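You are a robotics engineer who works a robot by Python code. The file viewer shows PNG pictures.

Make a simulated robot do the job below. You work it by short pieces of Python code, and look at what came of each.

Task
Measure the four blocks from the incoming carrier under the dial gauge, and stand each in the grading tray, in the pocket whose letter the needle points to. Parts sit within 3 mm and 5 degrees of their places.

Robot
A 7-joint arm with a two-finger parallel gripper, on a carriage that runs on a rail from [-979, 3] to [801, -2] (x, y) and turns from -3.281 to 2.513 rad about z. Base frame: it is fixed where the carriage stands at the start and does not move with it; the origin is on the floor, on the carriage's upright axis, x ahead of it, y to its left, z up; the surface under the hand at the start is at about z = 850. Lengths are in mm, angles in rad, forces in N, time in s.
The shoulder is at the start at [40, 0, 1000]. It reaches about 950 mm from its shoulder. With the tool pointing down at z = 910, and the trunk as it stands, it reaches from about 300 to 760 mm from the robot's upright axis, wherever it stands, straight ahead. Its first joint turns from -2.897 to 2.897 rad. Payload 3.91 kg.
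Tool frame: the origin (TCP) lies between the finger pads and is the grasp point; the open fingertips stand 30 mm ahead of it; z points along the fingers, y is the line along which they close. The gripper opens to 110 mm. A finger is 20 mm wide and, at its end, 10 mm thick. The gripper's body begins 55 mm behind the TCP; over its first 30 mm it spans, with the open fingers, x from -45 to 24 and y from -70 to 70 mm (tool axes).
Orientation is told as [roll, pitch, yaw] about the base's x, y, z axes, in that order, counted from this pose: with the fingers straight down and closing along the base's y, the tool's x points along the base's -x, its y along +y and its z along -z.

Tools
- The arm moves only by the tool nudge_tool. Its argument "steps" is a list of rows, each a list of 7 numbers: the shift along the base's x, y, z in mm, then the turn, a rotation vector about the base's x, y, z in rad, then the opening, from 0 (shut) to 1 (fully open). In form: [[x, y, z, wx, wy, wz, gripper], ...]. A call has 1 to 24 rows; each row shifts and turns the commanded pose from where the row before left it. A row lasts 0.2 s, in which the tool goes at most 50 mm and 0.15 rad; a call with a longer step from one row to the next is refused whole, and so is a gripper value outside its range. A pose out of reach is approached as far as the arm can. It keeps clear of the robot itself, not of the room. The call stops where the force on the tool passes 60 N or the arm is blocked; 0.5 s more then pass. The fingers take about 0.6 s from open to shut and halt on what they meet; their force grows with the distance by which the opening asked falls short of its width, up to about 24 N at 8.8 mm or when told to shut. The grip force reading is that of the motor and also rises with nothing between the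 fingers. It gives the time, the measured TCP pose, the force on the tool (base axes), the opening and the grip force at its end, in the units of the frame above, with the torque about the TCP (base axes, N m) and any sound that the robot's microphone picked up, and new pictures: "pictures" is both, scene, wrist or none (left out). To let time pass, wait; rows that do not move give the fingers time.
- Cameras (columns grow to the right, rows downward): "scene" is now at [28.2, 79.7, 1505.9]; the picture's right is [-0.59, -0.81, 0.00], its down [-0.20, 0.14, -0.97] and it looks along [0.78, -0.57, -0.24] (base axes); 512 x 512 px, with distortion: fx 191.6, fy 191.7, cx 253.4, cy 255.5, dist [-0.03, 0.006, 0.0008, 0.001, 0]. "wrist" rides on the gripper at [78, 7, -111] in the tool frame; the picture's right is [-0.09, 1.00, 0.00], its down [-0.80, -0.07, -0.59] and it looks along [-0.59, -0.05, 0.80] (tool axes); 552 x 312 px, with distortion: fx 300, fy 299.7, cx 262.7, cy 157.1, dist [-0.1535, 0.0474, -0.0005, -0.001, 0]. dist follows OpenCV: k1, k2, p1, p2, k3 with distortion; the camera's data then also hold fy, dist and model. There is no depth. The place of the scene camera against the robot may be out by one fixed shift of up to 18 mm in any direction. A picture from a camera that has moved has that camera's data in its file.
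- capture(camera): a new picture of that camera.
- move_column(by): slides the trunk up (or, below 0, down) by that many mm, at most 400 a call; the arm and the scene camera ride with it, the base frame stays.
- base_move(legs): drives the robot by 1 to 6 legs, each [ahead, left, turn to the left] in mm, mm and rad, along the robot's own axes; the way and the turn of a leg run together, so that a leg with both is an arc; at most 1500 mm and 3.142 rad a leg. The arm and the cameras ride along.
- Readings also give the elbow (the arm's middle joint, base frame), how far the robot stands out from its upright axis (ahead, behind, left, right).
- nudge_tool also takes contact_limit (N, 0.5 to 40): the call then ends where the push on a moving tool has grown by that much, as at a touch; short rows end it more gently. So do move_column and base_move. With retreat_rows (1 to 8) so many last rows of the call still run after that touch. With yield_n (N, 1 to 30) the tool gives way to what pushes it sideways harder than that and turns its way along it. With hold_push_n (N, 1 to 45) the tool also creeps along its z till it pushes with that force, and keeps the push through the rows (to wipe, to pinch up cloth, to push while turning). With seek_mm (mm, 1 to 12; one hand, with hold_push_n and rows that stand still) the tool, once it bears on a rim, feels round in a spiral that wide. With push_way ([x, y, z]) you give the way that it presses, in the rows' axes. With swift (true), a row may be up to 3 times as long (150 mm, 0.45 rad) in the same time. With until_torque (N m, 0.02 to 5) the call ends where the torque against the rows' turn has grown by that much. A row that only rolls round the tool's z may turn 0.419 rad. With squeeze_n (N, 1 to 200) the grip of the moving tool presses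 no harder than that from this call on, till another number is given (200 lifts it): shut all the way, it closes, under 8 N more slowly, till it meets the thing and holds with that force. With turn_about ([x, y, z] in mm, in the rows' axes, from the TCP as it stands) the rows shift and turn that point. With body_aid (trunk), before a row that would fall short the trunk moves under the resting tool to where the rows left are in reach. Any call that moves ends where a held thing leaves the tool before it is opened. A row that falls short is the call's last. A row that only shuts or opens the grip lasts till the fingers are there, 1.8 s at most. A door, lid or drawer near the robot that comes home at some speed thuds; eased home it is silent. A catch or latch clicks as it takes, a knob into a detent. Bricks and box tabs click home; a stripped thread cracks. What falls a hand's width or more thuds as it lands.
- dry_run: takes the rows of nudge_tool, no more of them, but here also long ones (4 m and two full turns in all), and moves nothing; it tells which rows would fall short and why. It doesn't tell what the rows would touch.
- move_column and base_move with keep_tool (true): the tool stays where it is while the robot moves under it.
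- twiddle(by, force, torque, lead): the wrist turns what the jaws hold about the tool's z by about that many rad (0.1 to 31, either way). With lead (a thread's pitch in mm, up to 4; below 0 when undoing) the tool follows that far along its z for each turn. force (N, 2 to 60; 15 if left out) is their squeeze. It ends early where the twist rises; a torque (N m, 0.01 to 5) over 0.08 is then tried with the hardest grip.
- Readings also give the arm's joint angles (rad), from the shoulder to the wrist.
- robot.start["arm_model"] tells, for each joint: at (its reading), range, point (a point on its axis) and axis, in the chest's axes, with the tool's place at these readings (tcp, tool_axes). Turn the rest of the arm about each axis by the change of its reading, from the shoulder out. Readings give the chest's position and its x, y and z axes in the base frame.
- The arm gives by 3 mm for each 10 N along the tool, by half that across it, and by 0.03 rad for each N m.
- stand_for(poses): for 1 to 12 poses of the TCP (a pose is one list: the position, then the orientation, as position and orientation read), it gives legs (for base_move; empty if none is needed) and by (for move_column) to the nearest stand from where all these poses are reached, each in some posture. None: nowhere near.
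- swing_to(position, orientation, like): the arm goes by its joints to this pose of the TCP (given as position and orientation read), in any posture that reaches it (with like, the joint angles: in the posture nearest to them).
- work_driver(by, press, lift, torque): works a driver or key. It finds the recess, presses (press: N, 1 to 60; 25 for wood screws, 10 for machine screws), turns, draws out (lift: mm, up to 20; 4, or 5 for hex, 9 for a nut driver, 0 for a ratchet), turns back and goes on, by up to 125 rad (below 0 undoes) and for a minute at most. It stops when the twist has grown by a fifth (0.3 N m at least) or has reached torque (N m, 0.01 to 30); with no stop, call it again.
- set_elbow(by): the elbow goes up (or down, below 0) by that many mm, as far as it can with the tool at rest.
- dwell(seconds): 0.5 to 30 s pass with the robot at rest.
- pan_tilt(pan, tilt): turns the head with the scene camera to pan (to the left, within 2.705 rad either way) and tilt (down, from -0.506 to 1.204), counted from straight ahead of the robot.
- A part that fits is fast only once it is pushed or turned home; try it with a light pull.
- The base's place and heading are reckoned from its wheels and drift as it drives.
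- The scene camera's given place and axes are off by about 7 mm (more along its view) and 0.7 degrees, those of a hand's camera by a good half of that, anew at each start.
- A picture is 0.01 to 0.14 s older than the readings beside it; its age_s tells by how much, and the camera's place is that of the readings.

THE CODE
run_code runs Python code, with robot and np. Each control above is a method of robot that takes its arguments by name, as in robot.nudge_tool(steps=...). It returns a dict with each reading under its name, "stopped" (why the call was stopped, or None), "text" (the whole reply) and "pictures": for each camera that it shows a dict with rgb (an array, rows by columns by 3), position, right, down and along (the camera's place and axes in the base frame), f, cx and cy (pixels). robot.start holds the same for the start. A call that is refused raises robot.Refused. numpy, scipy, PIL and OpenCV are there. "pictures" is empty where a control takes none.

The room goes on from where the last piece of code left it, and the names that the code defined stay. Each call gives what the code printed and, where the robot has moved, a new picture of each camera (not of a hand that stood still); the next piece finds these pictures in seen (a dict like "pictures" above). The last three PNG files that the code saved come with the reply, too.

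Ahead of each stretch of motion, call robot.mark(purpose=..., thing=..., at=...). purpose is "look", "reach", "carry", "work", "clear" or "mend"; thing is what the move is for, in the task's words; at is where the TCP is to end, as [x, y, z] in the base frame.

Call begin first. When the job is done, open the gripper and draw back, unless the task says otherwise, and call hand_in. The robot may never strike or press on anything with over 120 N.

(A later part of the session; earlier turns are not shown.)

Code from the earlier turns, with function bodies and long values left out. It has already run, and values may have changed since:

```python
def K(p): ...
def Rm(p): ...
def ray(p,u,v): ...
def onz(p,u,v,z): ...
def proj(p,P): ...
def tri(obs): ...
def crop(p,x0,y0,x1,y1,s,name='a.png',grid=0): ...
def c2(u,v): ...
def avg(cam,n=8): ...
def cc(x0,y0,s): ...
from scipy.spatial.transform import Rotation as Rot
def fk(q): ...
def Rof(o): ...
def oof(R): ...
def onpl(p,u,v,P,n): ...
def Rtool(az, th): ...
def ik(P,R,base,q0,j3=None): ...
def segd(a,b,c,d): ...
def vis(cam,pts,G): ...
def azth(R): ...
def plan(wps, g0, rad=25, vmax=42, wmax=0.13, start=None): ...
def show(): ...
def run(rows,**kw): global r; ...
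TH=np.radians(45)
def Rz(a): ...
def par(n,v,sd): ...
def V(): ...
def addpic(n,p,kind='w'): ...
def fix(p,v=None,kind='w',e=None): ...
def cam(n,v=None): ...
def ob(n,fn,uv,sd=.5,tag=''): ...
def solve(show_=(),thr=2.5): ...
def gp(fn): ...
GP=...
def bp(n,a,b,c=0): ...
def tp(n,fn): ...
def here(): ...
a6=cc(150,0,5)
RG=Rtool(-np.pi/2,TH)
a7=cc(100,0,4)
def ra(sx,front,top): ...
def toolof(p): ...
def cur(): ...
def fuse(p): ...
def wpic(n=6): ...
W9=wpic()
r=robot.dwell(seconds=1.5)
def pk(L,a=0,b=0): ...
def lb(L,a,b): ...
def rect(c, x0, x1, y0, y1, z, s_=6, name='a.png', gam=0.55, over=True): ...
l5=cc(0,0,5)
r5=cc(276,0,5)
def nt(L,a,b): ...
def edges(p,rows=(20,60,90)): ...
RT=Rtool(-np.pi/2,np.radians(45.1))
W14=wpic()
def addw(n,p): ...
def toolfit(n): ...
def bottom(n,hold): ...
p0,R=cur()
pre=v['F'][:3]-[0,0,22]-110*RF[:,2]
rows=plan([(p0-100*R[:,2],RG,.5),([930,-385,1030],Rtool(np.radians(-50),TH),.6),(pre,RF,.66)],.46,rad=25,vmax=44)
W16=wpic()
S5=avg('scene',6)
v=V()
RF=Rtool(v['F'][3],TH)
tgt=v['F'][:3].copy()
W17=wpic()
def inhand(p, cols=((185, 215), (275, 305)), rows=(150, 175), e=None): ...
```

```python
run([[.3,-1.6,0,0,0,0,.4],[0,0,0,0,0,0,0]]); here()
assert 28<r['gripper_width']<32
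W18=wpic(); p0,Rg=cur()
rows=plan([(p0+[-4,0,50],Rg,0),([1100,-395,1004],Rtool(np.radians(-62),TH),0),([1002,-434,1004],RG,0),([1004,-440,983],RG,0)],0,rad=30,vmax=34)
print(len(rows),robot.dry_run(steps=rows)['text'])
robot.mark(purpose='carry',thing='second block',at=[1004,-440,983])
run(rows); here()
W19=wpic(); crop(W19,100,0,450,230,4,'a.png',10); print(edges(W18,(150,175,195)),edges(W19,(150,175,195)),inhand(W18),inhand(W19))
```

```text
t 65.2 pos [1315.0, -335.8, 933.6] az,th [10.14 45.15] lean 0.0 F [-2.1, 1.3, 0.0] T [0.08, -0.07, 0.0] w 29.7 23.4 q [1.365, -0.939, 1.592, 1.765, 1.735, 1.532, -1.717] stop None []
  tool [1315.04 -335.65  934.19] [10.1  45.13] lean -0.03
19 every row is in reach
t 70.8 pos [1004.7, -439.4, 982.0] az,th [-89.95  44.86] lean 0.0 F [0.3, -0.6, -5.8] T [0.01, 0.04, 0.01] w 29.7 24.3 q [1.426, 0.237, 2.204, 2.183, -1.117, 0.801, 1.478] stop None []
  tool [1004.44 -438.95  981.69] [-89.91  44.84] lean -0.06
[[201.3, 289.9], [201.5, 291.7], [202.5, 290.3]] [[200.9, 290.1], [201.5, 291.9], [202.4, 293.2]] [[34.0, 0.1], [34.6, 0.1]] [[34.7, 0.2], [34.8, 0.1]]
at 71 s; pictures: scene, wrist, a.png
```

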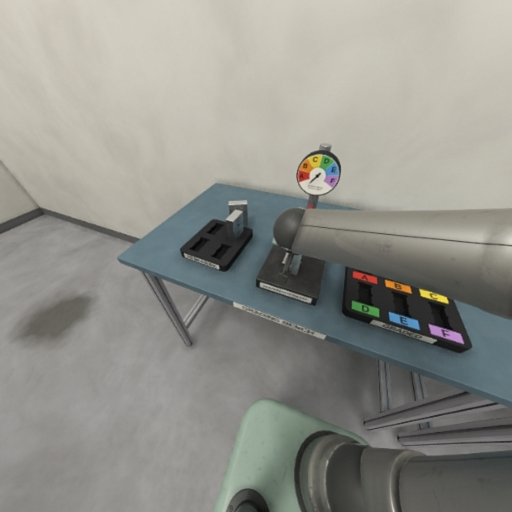

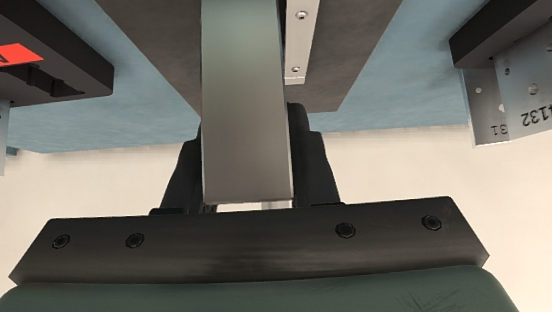

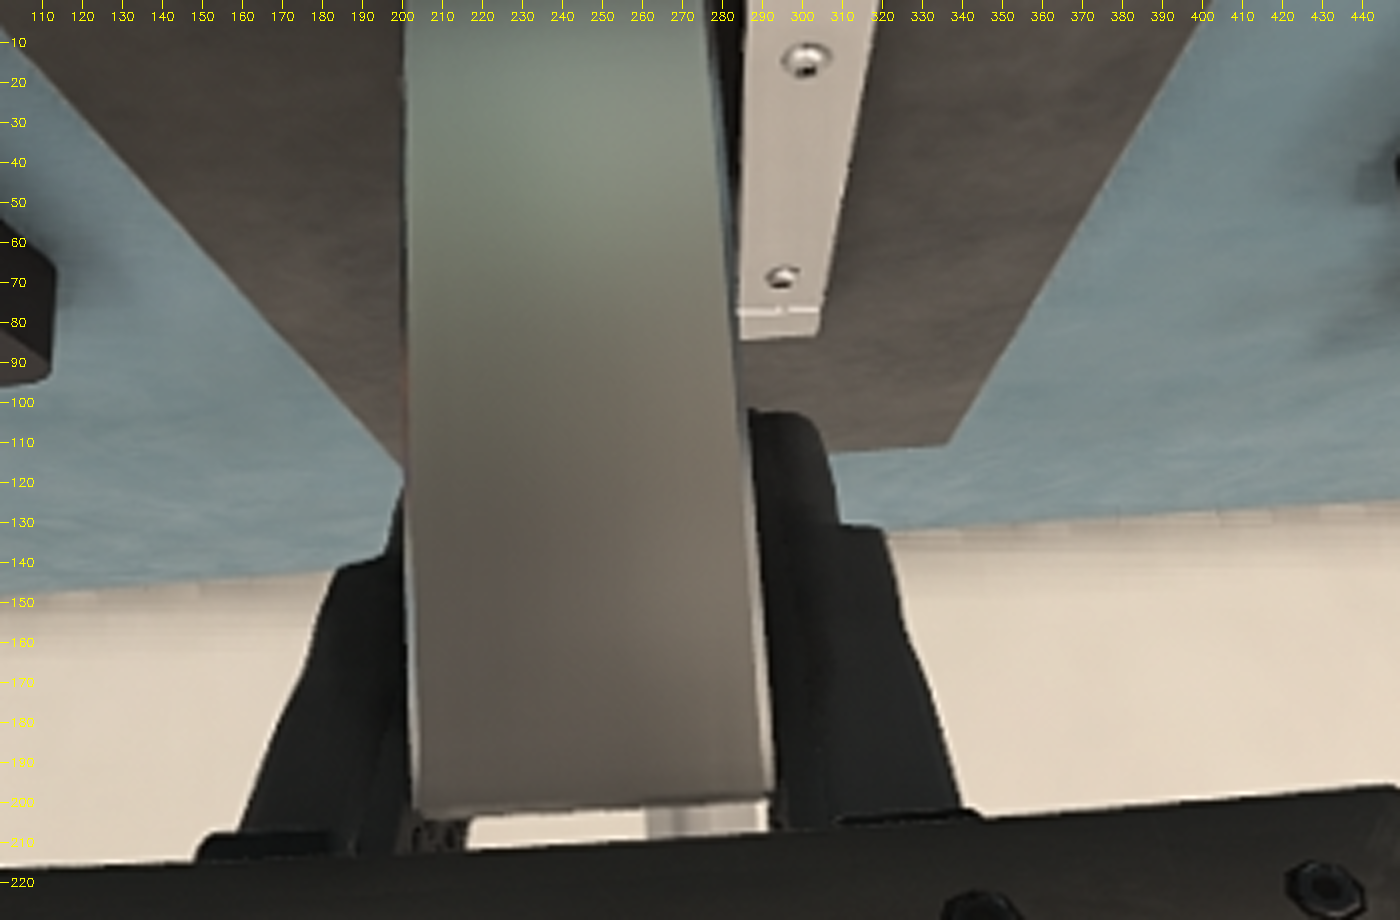

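```python
addw('W19',W19)
for n,a in dict(fo=(818,335),pBR=(948,444),sc2=(782,277),sc3=(806,60)).items(): ob('W19',GP[n],a7(*a),.5,n)
solve(['g']); print(toolfit('W19')[0],toolfit('W7')[0])
p,R=toolfit('W19'); dw=Rot.from_matrix(RT@R.T).as_rotvec()
rows=[[(1007.8-p[0])/2,-1.5,-2.5,*(dw/2),0]]*2+[[0,0,-.8,0,0,0,0]]*10
run(rows,contact_limit=3); here()
p,R=cur(); assert r['stopped'] and 971.5<p[2]<975.2
def slide(ystop,x=1009.2):
    p,R=cur(); L=(ystop-.8)-p[1]; wts=np.array([4,8,8,8,7,6,5,5,4,3,2,1.2,.8]); wts/=wts.sum()
    rows=[[(x-p[0])*k,L*k,.2 if i==0 else 0,0,0,0,0] for i,k in enumerate(wts)]+[[0]*7]*2
    run(rows); here(); print('mean',r.get('mean force'))
robot.mark(purpose='work',thing='second block under the dial gauge',at=[1009,-505,973])
slide(-504.7)
W20=wpic(); crop(W20,100,0,450,230,4,'a.png',10)
Sd=avg('scene',6); crop(Sd,285,140,355,210,8,'b.png')
```

```text
g [1025.43, -541.479, 890.313, -0.001] +- [0.384, 0.579, 0.625, 0.002]
rms 0.73 [('W14', 'nC', [0.5, 2.3]), ('W14', 'nC', [-0.8, -1.5])]
[1004.52 -439.44  982.53] [1004.08 -440.73  981.36]
t 72.9 pos [1006.8, -443.7, 973.9] az,th [-89.77  45.21] lean -0.04 F [0.6, -0.3, -5.1] T [-0.09, -0.01, 0.03] w 29.7 23.7 q [1.421, 0.208, 2.178, 2.19, -1.122, 0.761, 1.492] stop stopped in row 8: the force on the tool changed by as much as was asked; the commanded pose now lies on the row's line, as far along as the tool got []
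  tool [1007.26 -443.46  974.27] [-89.79  45.15] lean -0.04
t 75.9 pos [1008.9, -504.5, 974.1] az,th [-89.99  44.92] lean -0.04 F [0.2, 0.0, -6.5] T [0.04, 0.02, 0.0] w 29.7 23.6 q [1.414, -0.058, 1.923, 2.049, -0.75, 0.499, 1.129] stop None []
  tool [1008.61 -504.81  974.32] [-89.91  44.88] lean -0.03
mean [0.33, -0.09, -7.44]
at 76 s; pictures: scene, wrist, a.png, b.png
```

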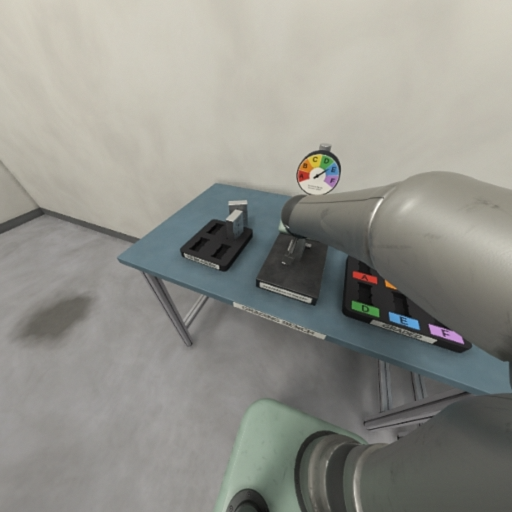

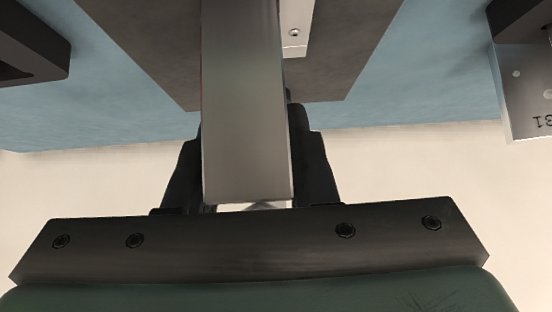

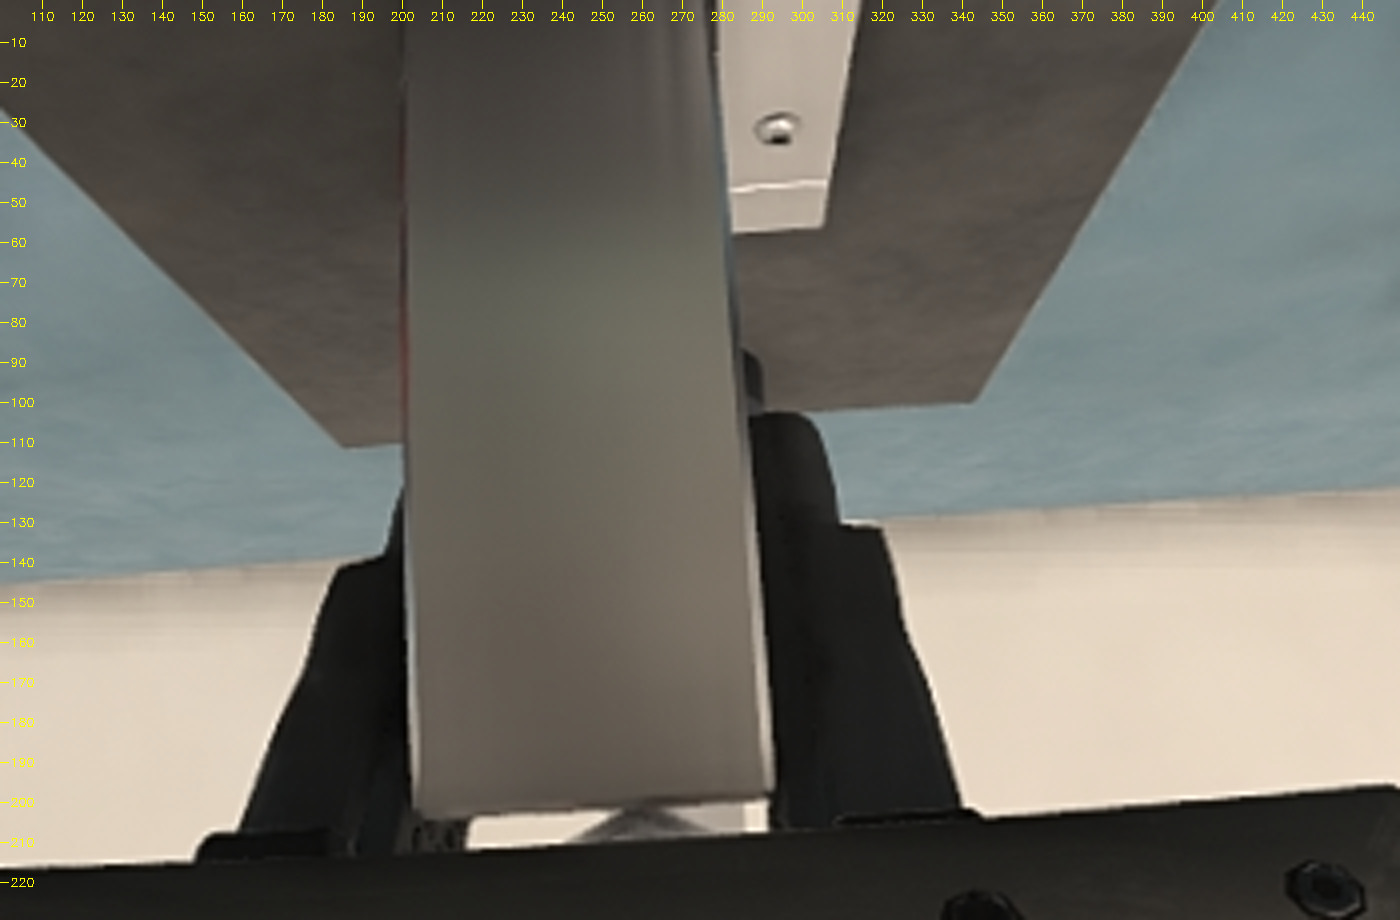

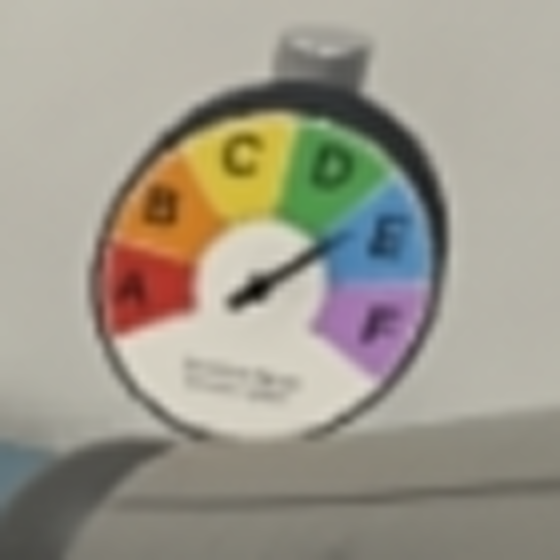

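```python
run([[0,-.65,-.35,0,0,0,0]]*2+[[0]*7]*2); here(); print('mean',r.get('mean force'))
run([[0,0,0,0,0,0,.44]])
r=robot.dwell(seconds=1.5); show(); here()
W21=wpic(); crop(W21,100,0,450,230,4,'a.png',10); print(edges(W21,(150,175,195)),inhand(W21))
D2=avg('scene',6); crop(D2,285,140,355,210,10,'b.png')
```

```text
t 77.2 pos [1010.5, -504.8, 975.3] az,th [-89.97  44.69] lean 0.04 F [-0.1, 1.0, -6.0] T [0.04, 0.03, -0.04] w 29.7 24.4 q [1.421, -0.068, 1.927, 2.046, -0.733, 0.496, 1.119] stop None []
  tool [1010.14 -504.7   974.96] [-89.9   44.74] lean 0.02
mean [-0.43, 1.42, -5.38]
t 77.8 pos [1011.4, -507.2, 973.7] az,th [-89.86  44.86] lean 0.04 F [-0.2, -0.8, 0.6] T [-0.01, 0.0, -0.02] w 47.9 0.0 q [1.428, -0.077, 1.929, 2.042, -0.721, 0.49, 1.108] stop None []
t 79.3 pos [1011.3, -507.1, 973.5] az,th [-89.86  44.86] lean 0.04 F [-0.2, 0.1, 0.0] T [0.01, 0.0, 0.02] w 47.9 0.1 q [1.428, -0.077, 1.929, 2.044, -0.721, 0.49, 1.108] stop None []
  tool [1010.72 -506.25  974.39] [-89.86  44.84] lean 0.02
[[199.5, 289.8], [200.4, 288.9], [198.6, 292.8]] [[35.8, -0.0], [32.7, -0.8]]
at 79 s; pictures: scene, wrist, a.png, b.png
```

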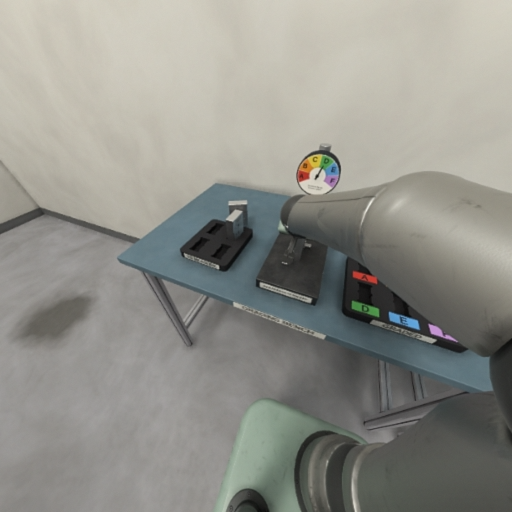

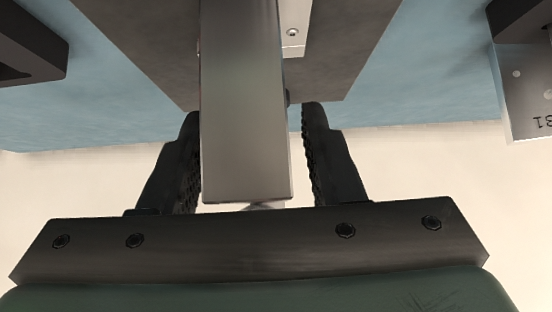

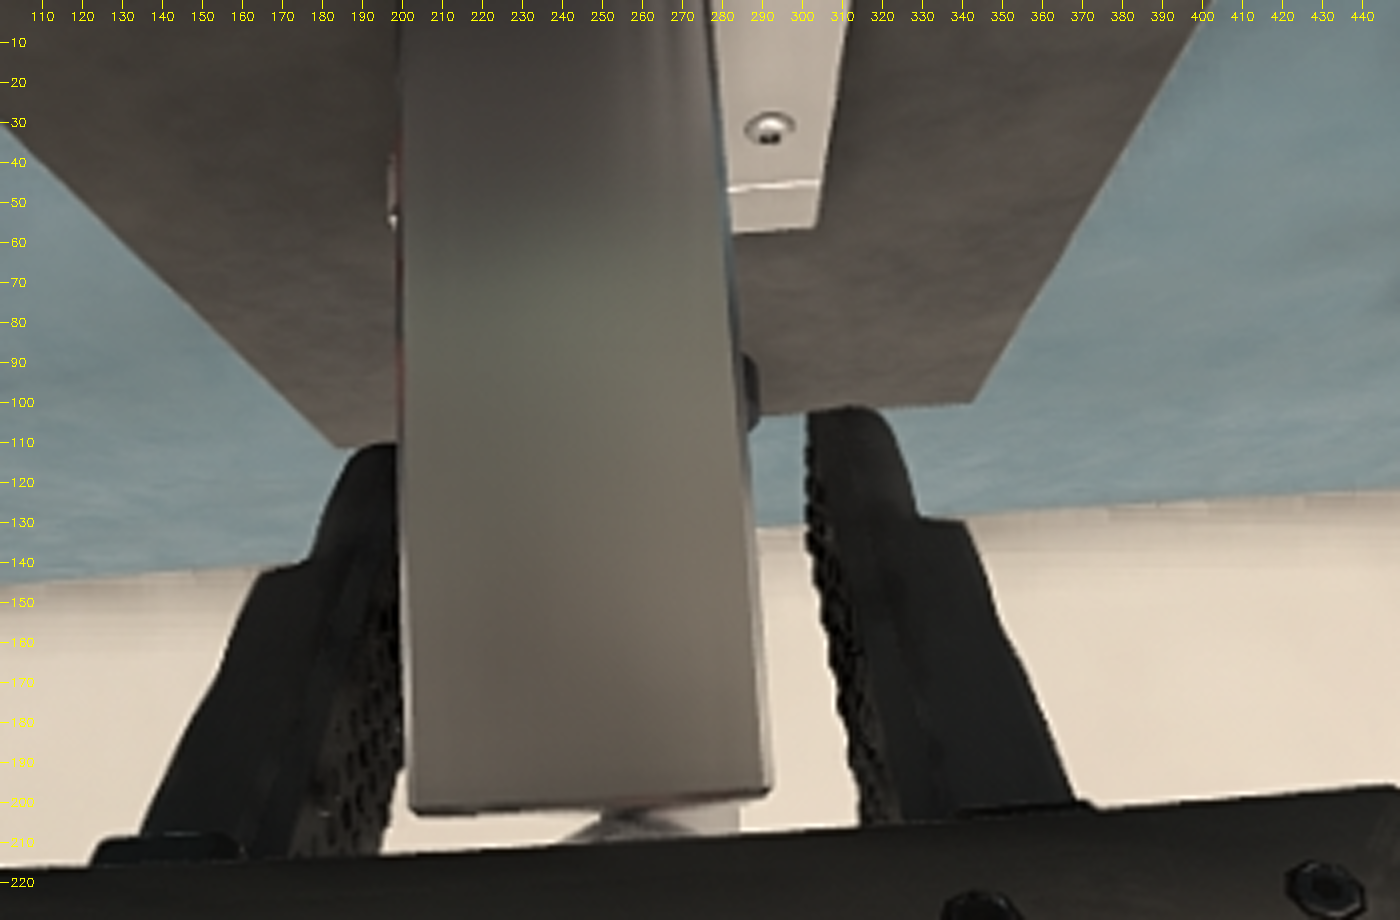

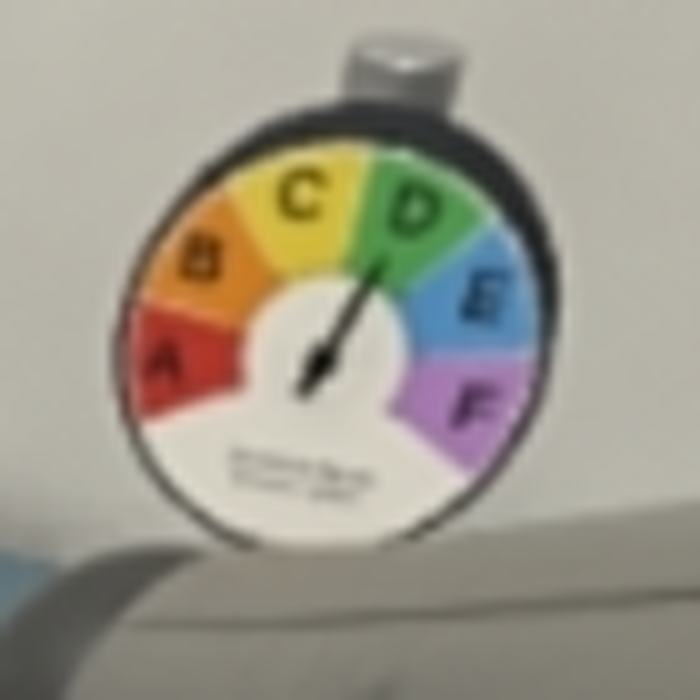

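```python
robot.mark(purpose='reach',thing='second block',at=[1010,-506,974])
run([[-.4,0,0,0,0,0,0]]); here(); W22=wpic(); p0,Rh=cur(); thh=azth(Rh)[1]
RT=Rtool(-np.pi/2+V()['t'][3],thh); PD=pk('D')(V()); hz=p0[2]-890.8
rows=plan([(p0+[-1.5,52,.5],RT,0),([985,-438,996],RT,0),([PD[0]+12,PD[1],990],RT,0),(PD+[0,0,hz+6],RT,0)],0,rad=14,vmax=34)
print(robot.dry_run(steps=rows+[[0,0,-27,0,0,0,0]])['text'])
robot.mark(purpose='carry',thing='second block to pocket D',at=(PD+[0,0,hz-21]).round().tolist())
run(rows); here()
W23=wpic(); crop(W23,0,0,276,140,5,'a.png',10); crop(W23,276,0,552,140,5,'b.png',10)
print(edges(W22,(150,175,195)),edges(W23,(150,175,195)),inhand(W22),inhand(W23))
```

```text
t 80.0 pos [1009.7, -506.2, 973.9] az,th [-89.86  44.86] lean 0.04 F [1.0, -1.2, 1.0] T [-0.03, 0.0, 0.0] w 29.9 24.0 q [1.422, -0.07, 1.923, 2.047, -0.73, 0.49, 1.114] stop None []
  tool [1008.52 -505.56  974.05] [-89.85  44.84] lean 0.0
every row is in reach
t 82.7 pos [800.4, -427.8, 971.0] az,th [-90.29  45.03] lean 0.12 F [0.5, 0.2, -5.8] T [0.0, 0.0, 0.03] w 29.9 24.0 q [1.724, 0.824, 2.25, 2.409, -1.36, 0.967, 1.208] stop None []
  tool [ 800.45 -428.23  971.09] [-90.33  44.95] lean 0.01
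[[199.8, 290.4], [200.4, 292.3], [201.2, 293.5]] [[199.6, 290.3], [200.5, 292.2], [200.9, 293.3]] [[36.2, 0.2], [36.3, 0.2]] [[36.3, 0.1], [36.1, 0.2]]
at 83 s; pictures: scene, wrist, a.png, b.png
```

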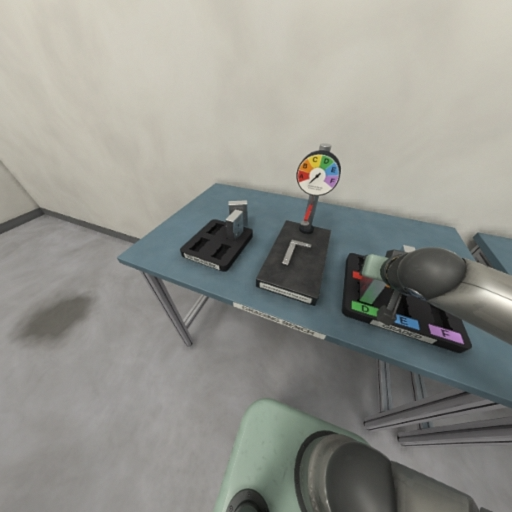

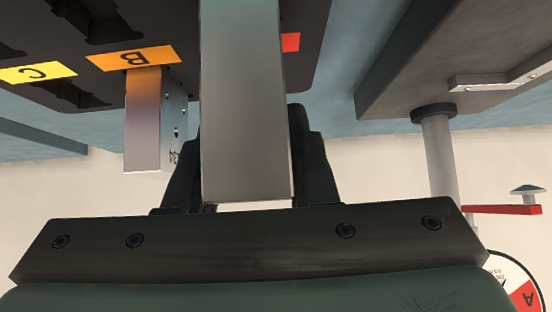

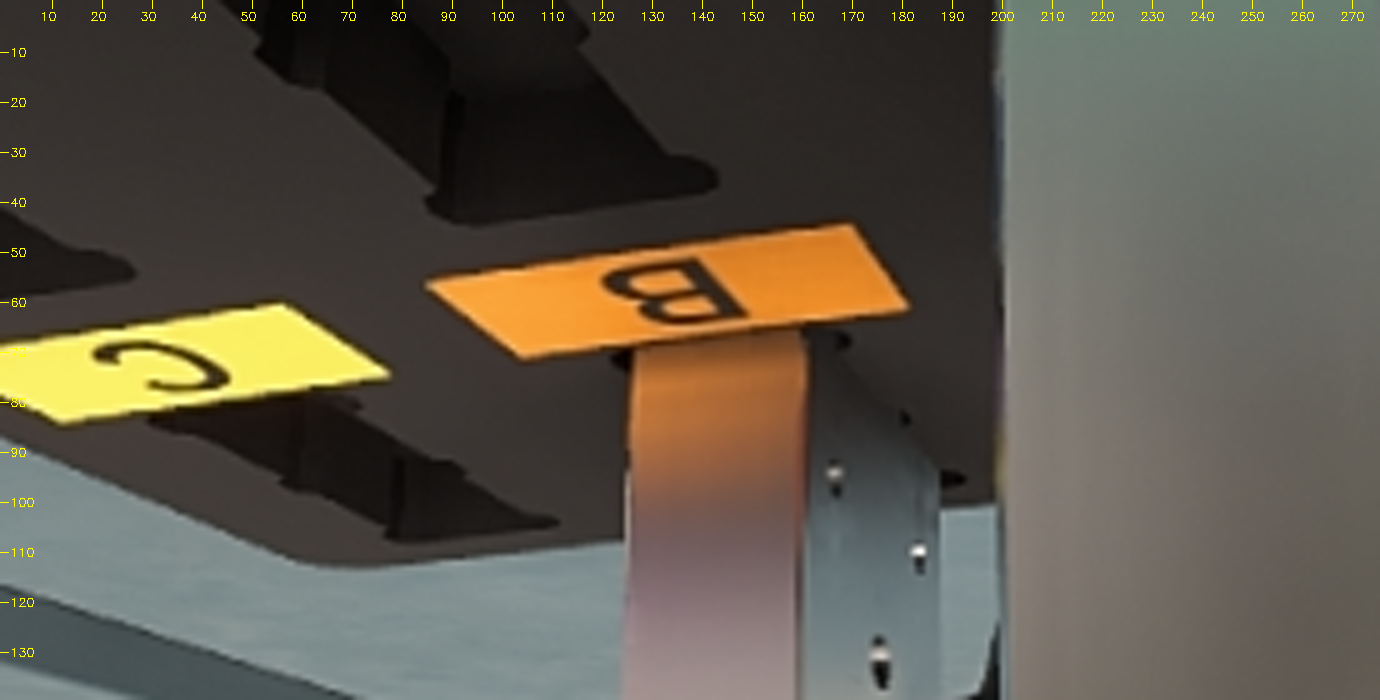

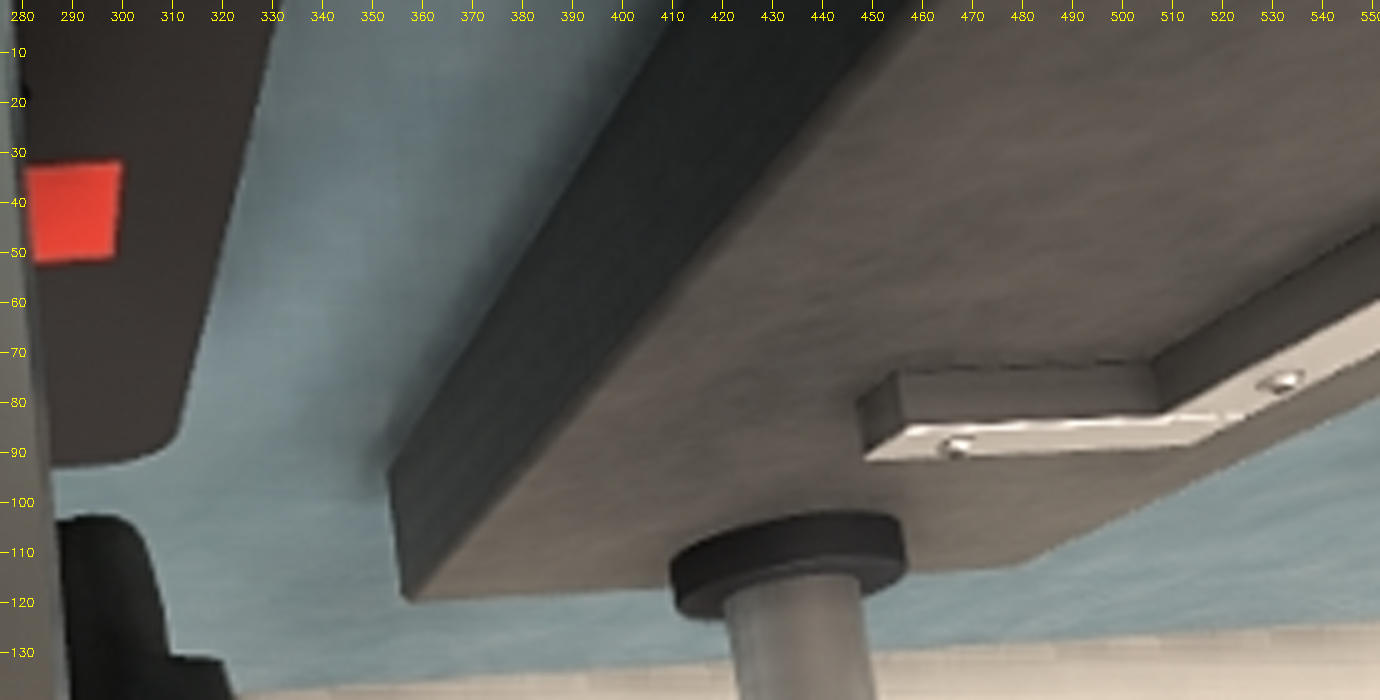

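```python
addw('W23',W23)
for sg,a in {(-1,1):(423,284),(1,1):(852,222),(1,-1):(912,308),(-1,-1):(522,361)}.items(): ob('W23',lb('B',*sg),l5(*a),.4,'lB')
for sg,a in {(1,1):(283,302),(1,-1):(396,377),(-1,-1):(60,426)}.items(): ob('W23',lb('C',*sg),l5(*a),.5,'lC')
for sg,a in {(1,1):(123,161),(1,-1):(114,257)}.items(): ob('W23',lb('A',*sg),r5(*a),.4,'lA')
for sg,a in {(-1,-1):(425,202),(1,-1):(719,179)}.items(): ob('W23',nt('E',*sg),l5(*a),.7,'nE')
ob('W23',nt('F',1,-1),l5(137,271),1,'nF')
for n,a in dict(pBL=(403,604),pBLb=(388,472),fs_in=(906,423),fs_out=(863,461),fs_bot=(898,371),corner=(1166,412),fo=(1192,445),sc1=(958,446),sc2=(1281,381)).items(): ob('W23',GP[n],r5(*a),.6,n)
solve(['mw','g','t','td','eW23'])
hold=Rtool(-np.pi/2,thh).T@np.array([.1,.3,-hz])
print(toolfit('W23')[0],np.degrees(azth(toolfit('W23')[1])),'bottom - pocket',bottom('W23',hold)-pk('D')(V()))
_=rect(cam('W23'),590,860,-520,-400,V()['t'][2],5,'c.png')
```

```text
mw [4.155, -1.957, 0.922, -0.002, -0.001, 0.003] +- [0.302, 0.46, 0.527, 0.002, 0.002, 0.001]
g [1025.45, -541.402, 890.314, -0.002] +- [0.376, 0.572, 0.593, 0.002]
t [709.913, -542.872, 880.582, -0.003] +- [0.452, 0.768, 0.592, 0.002]
td [89.677, 114.413, 52.719, 33.298, 13.469, 17.335, 33.603] +- [0.256, 0.479, 0.298, 0.131, 0.113, 0.599, 1.014]
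eW23 [0.706, -0.444, 0.331, -0.0, 0.0, 0.0] +- [0.415, 0.374, 0.386, 0.001, 0.001, 0.001]
rms 0.78 [('W4', 'fs_bot', [-0.2, -1.3]), ('W14', 'nC', [0.5, 2.2]), ('W14', 'nC', [-0.7, -1.6]), ('W23', 'nE', [0.9, 2.8])]
[ 801.14 -428.53  970.59] [-90.34  44.92] bottom - pocket [1.31 0.38 6.76]
at 83 s; pictures: c.png
```

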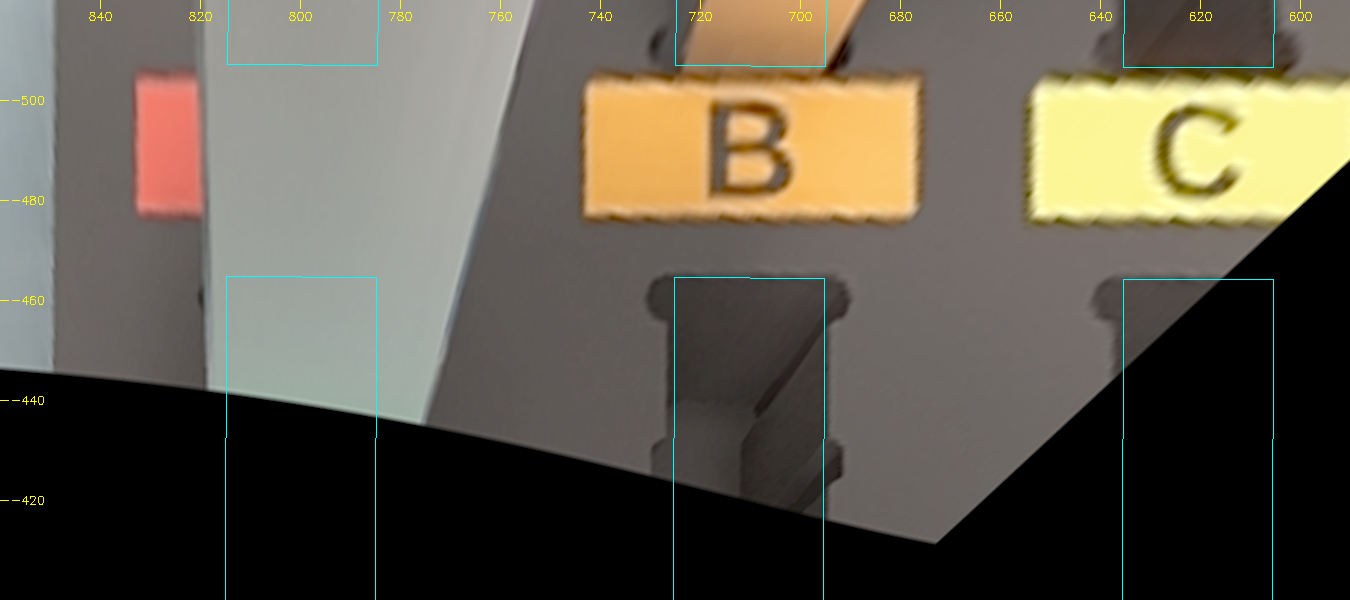

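```python
rows=[[-1,0.1,-2.5,0,0,.002,0],[0,0,-2,0,0,0,0]]+[[0,0,-1.5,0,0,0,0]]*3+[[0,0,-3.8,0,0,0,0]]*4+[[0,0,-1,0,0,0,0]]*8
run(rows,contact_limit=6); here(); print('expected',939.5+hz-79.7)
```

```text
t 85.9 pos [800.4, -430.1, 944.1] az,th [-90.37  45.03] lean 0.04 F [0.4, 1.0, -3.4] T [-0.08, 0.05, -0.03] w 29.9 24.0 q [1.714, 0.808, 2.185, 2.459, -1.44, 0.913, 1.279] stop stopped in row 14: the force on the tool changed by as much as was asked; the commanded pose now lies on the row's line, as far along as the tool got []
  tool [ 800.1  -429.68  944.18] [-90.39  44.94] lean -0.05
expected 943.0502995544599
at 86 s; pictures: scene, wrist
```

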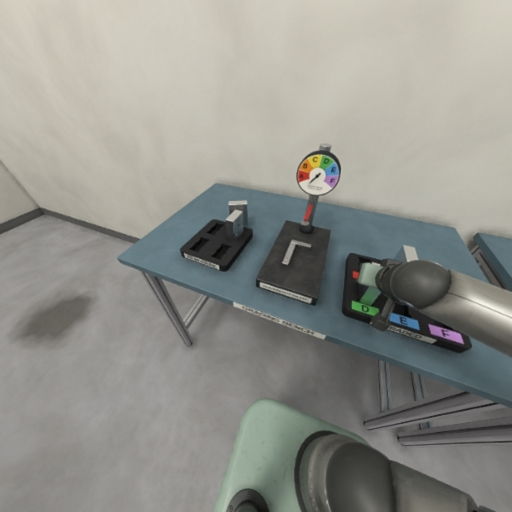

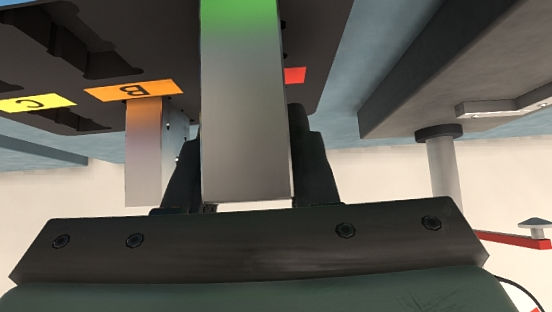

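```python
v=V(); p0,R=cur(); RC=Rtool(v['C'][3]-np.pi,TH); pre=v['C'][:3]-[0,0,21]-110*RC[:,2]
rows=plan([(p0+[0,18,72],R,.5),([1120,-415,1030],RC,.62),(pre,RC,.66)],.46,rad=14,vmax=44)
print((p0+np.cumsum(np.array(rows)[:,:3],0)).round(1)[:5]); d=robot.dry_run(steps=rows)['text']; print(d); assert d.startswith('every')
robot.mark(purpose='clear',thing='second block',at=(p0+[0,18,72]).round().tolist())
run([[0,0,0,0,0,0,.46]])
robot.mark(purpose='reach',thing='third block',at=pre.round().tolist())
run(rows); here()
W24=wpic(); crop(W24,150,0,400,160,5,'a.png',10)
S6=avg('scene',6); crop(S6,330,215,480,360,7,'b.png',10)
```

```text
[[ 800.1 -425.7  959.9]
 [ 800.1 -417.9  991.3]
 [ 818.2 -411.9 1017. ]
 [ 862.  -412.3 1018.9]
 [ 905.7 -412.8 1020.7]]
every row is in reach
t 86.5 pos [800.4, -430.2, 944.2] az,th [-90.37  45.03] lean 0.04 F [-0.1, -1.1, -0.1] T [0.03, 0.0, -0.01] w 50.8 0.0 q [1.714, 0.808, 2.183, 2.457, -1.442, 0.913, 1.279] stop None []
t 90.2 pos [1252.2, -458.9, 1020.7] az,th [-91.13  45.38] lean -0.2 F [0.3, 0.4, -1.0] T [-0.01, -0.03, 0.04] w 70.8 0.1 q [1.504, -0.517, 2.199, 1.461, -0.265, 0.862, 1.054] stop None []
  tool [1251.86 -458.02 1021.31] [-91.14  45.38] lean -0.22
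at 90 s; pictures: scene, wrist, a.png, b.png
```

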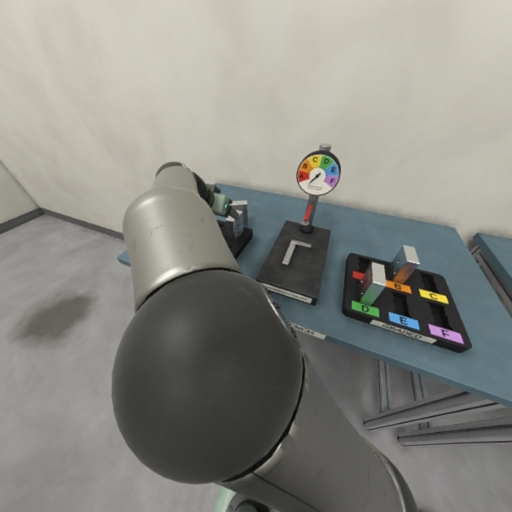

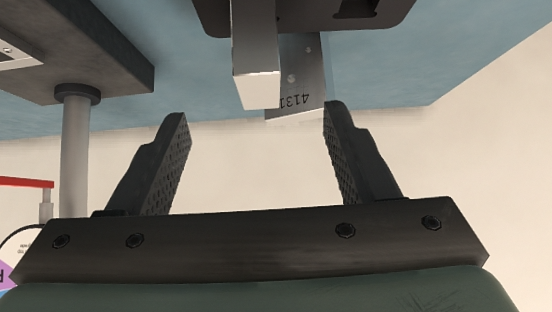

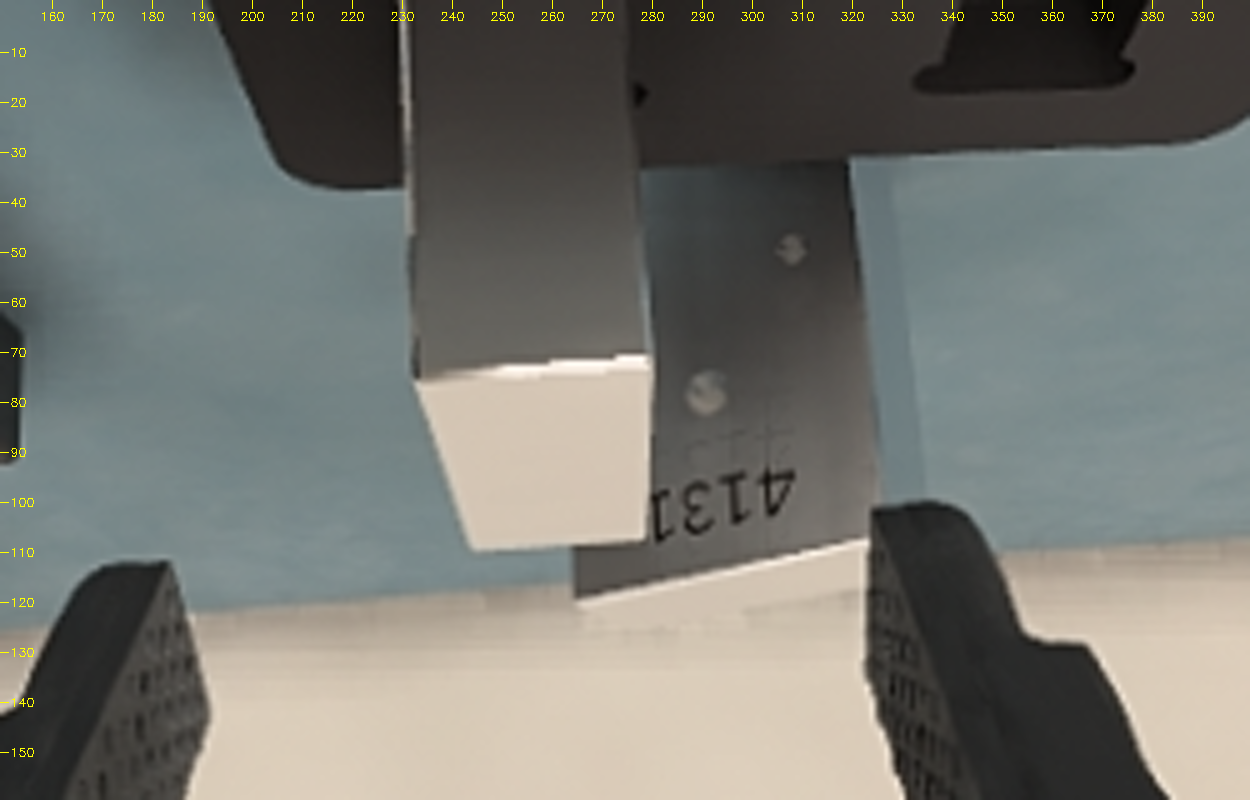

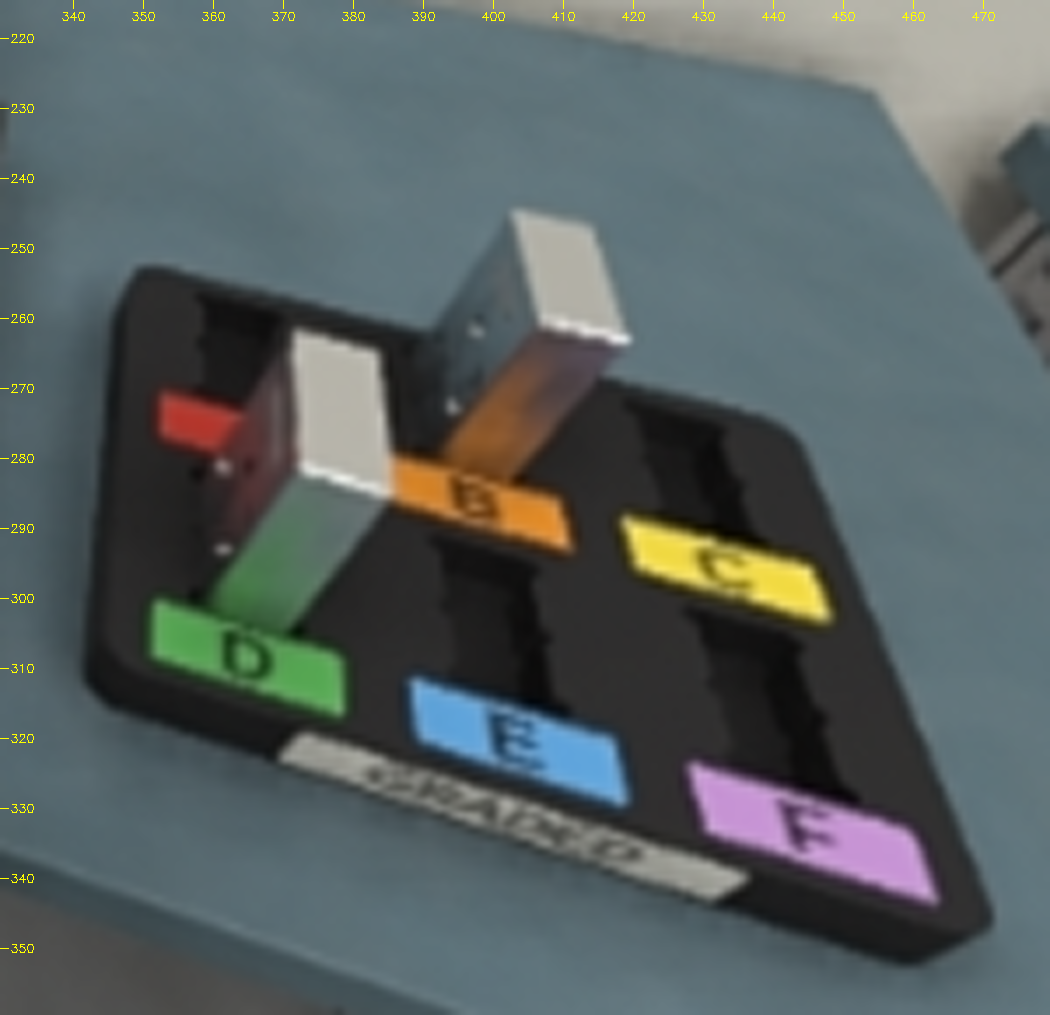

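```python
addw('W24',W24)
for sg,q in {(1,1):(412,377),(1,-1):(654,357),(-1,-1):(646,540),(-1,1):(471,552)}.items(): ob('W24',bp('C',*sg),a6(*q),.5,'C')
ob('W24',bp('B',-1,1),a6(573,603),.6,'B'); ob('W24',GP['pBR'],a6(19,463),.6,'pBR')
ob('W19',bp('B',-1,1),(473.5,146),1,'B')
solve(['C','B','bd'])
v=V(); RC=Rtool(v['C'][3]-np.pi,TH); tgt=v['C'][:3].copy(); tgt[2]=942.5
robot.mark(purpose='reach',thing='third block',at=tgt.round().tolist())
run(plan([(tgt,RC,.5)],.66,vmax=30,start=toolfit('W24'))); here(); print(tgt,np.degrees(v['C'][3]))
W25=wpic(); crop(W25,150,0,450,230,4,'a.png',10)
print(edges(W25,(150,175,195)),inhand(W25))
```

```text
bd [72.831, 29.768, 101.499] +- [0.542, 0.206, 1.098]
C [1250.598, -534.682, 963.448, 1.532] +- [0.549, 0.817, 0.566, 0.005]
B [1285.909, -636.056, 955.64, 0.486] +- [0.847, 1.809, 0.741, 0.037]
rms 0.79 [('W4', 'fs_bot', [-0.2, -1.4]), ('W4', 'C', [-2.4, 1.9]), ('W14', 'nC', [0.5, 2.2]), ('W14', 'nC', [-0.7, -1.6]), ('W23', 'nE', [1.0, 2.8])]
t 92.5 pos [1251.8, -531.0, 942.3] az,th [-91.81  44.81] lean -0.08 F [-0.6, 0.7, -0.3] T [-0.04, 0.01, 0.0] w 56.4 0.1 q [1.688, -0.695, 2.232, 1.431, -0.087, 0.695, 0.949] stop None []
  tool [1251.55 -530.91  941.89] [-91.82  44.72] lean -0.09
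[1250.6  -534.68  942.5 ] 87.75727312325674
[[201.7, 288.5], [194.7, 290.4], [205.5, 294.1]] [[31.7, -0.2], [40.3, -0.5]]
at 92 s; pictures: scene, wrist, a.png
```

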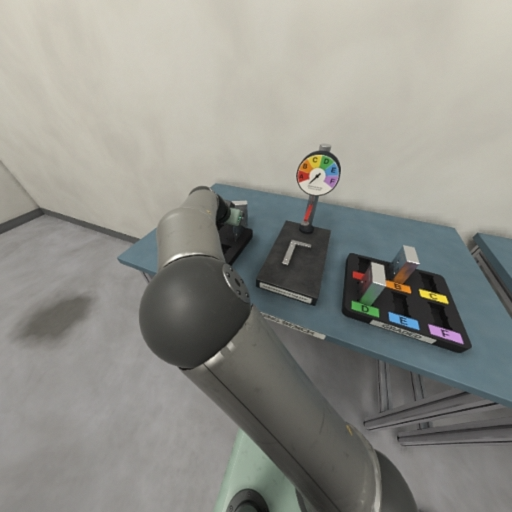

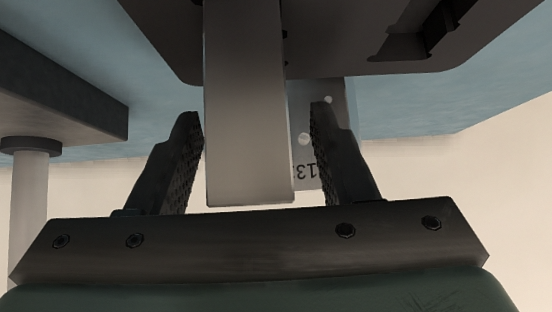

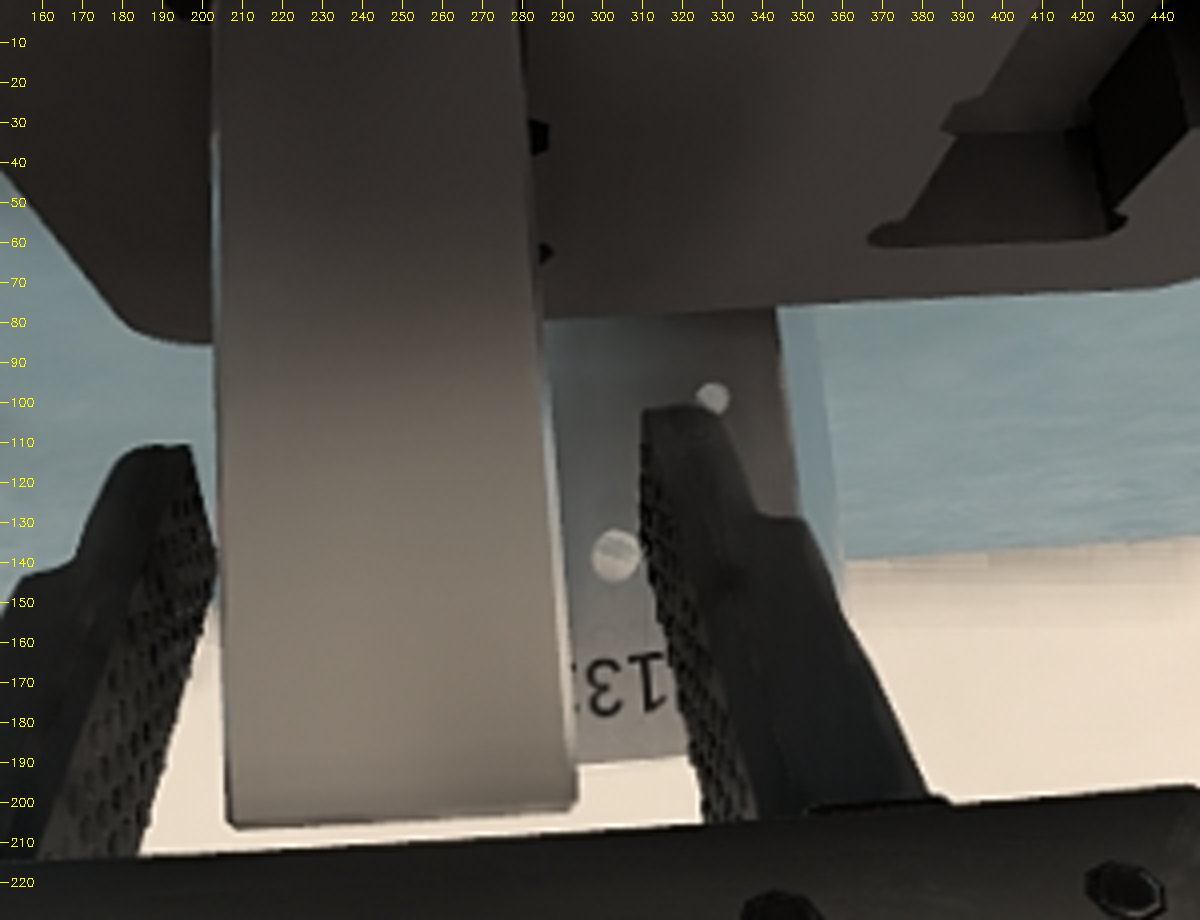

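```python
print(inhand(W25,rows=(175,),e=[(205.6,293.1)]))
run([[.6,-3.5,0,0,0,0,.42],[0,0,0,0,0,0,0]]); here()
assert 28<r['gripper_width']<32
W26=wpic(); p0,Rg=cur(); thh=azth(Rg)[1]; RT=Rtool(-np.pi/2,thh); z3=p0[2]
rows=[[0,0,4,0,0,0,0],[0,0,9,0,0,0,0]]+plan([(p0+[0,0,52],Rg,0),([1105,-440,1004],RT,0),([1002,-436,1004],RT,0),([1004,-440,983],RT,0)],0,rad=20,vmax=34,start=(p0+[0,0,13],Rg))
print((p0+np.cumsum(np.array(rows)[:,:3],0)).round(1)); d=robot.dry_run(steps=rows)['text']; print(d); assert d.startswith('every')
robot.mark(purpose='carry',thing='third block',at=[1004,-440,983])
run(rows); here()
W27=wpic(); crop(W27,100,0,450,230,4,'a.png',10); print(edges(W26,(150,175,195)),edges(W27,(150,175,195)),inhand(W26),inhand(W27))
S7=avg('scene',8); crop(S7,200,185,280,265,12,'b.png',10)
crop(W27,440,40,552,160,8,'c.png',10)
```

```text
[[31.1, 0.8]]
t 93.4 pos [1250.9, -535.5, 941.1] az,th [-92.26  44.81] lean 0.04 F [0.7, -0.4, -0.8] T [0.13, -0.08, -0.05] w 29.9 23.9 q [1.7, -0.702, 2.236, 1.419, -0.079, 0.698, 0.946] stop None []
  tool [1251.34 -535.05  941.03] [-92.19  44.76] lean 0.02
[[1251.3 -535.1  945. ]
 [1251.3 -535.1  954. ]
 [1251.3 -535.1  966.3]
 [1248.1 -533.   987.2]
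 [1225.5 -518.3  995. ]
 [1197.8 -500.3  997. ]
 [1170.1 -482.3  999.1]
 [1142.4 -464.3 1001.2]
 [1114.5 -446.7 1003.2]
 [1083.4 -439.2 1004. ]
 [1050.4 -437.9 1004. ]
 [1017.3 -436.6 1004. ]
 [1002.9 -437.7  994.9]
 [1004.  -440.   983. ]]
every row is in reach
t 96.6 pos [1004.8, -445.1, 983.2] az,th [-90.03  44.86] lean 0.32 F [-1.2, 0.3, -5.8] T [0.01, 0.04, 0.0] w 29.9 23.5 q [0.515, -0.251, 1.005, 2.175, -0.435, 0.464, 0.92] stop None []
  tool [1005.19 -444.57  983.33] [-90.04  44.91] lean 0.29
[[200.5, 290.0], [201.2, 291.9], [201.6, 293.2]] [[200.5, 290.1], [201.3, 292.1], [201.6, 293.2]] [[34.8, 0.2], [34.9, 0.2]] [[34.9, 0.2], [35.0, 0.2]]
at 97 s; pictures: scene, wrist, a.png, b.png, c.png
```

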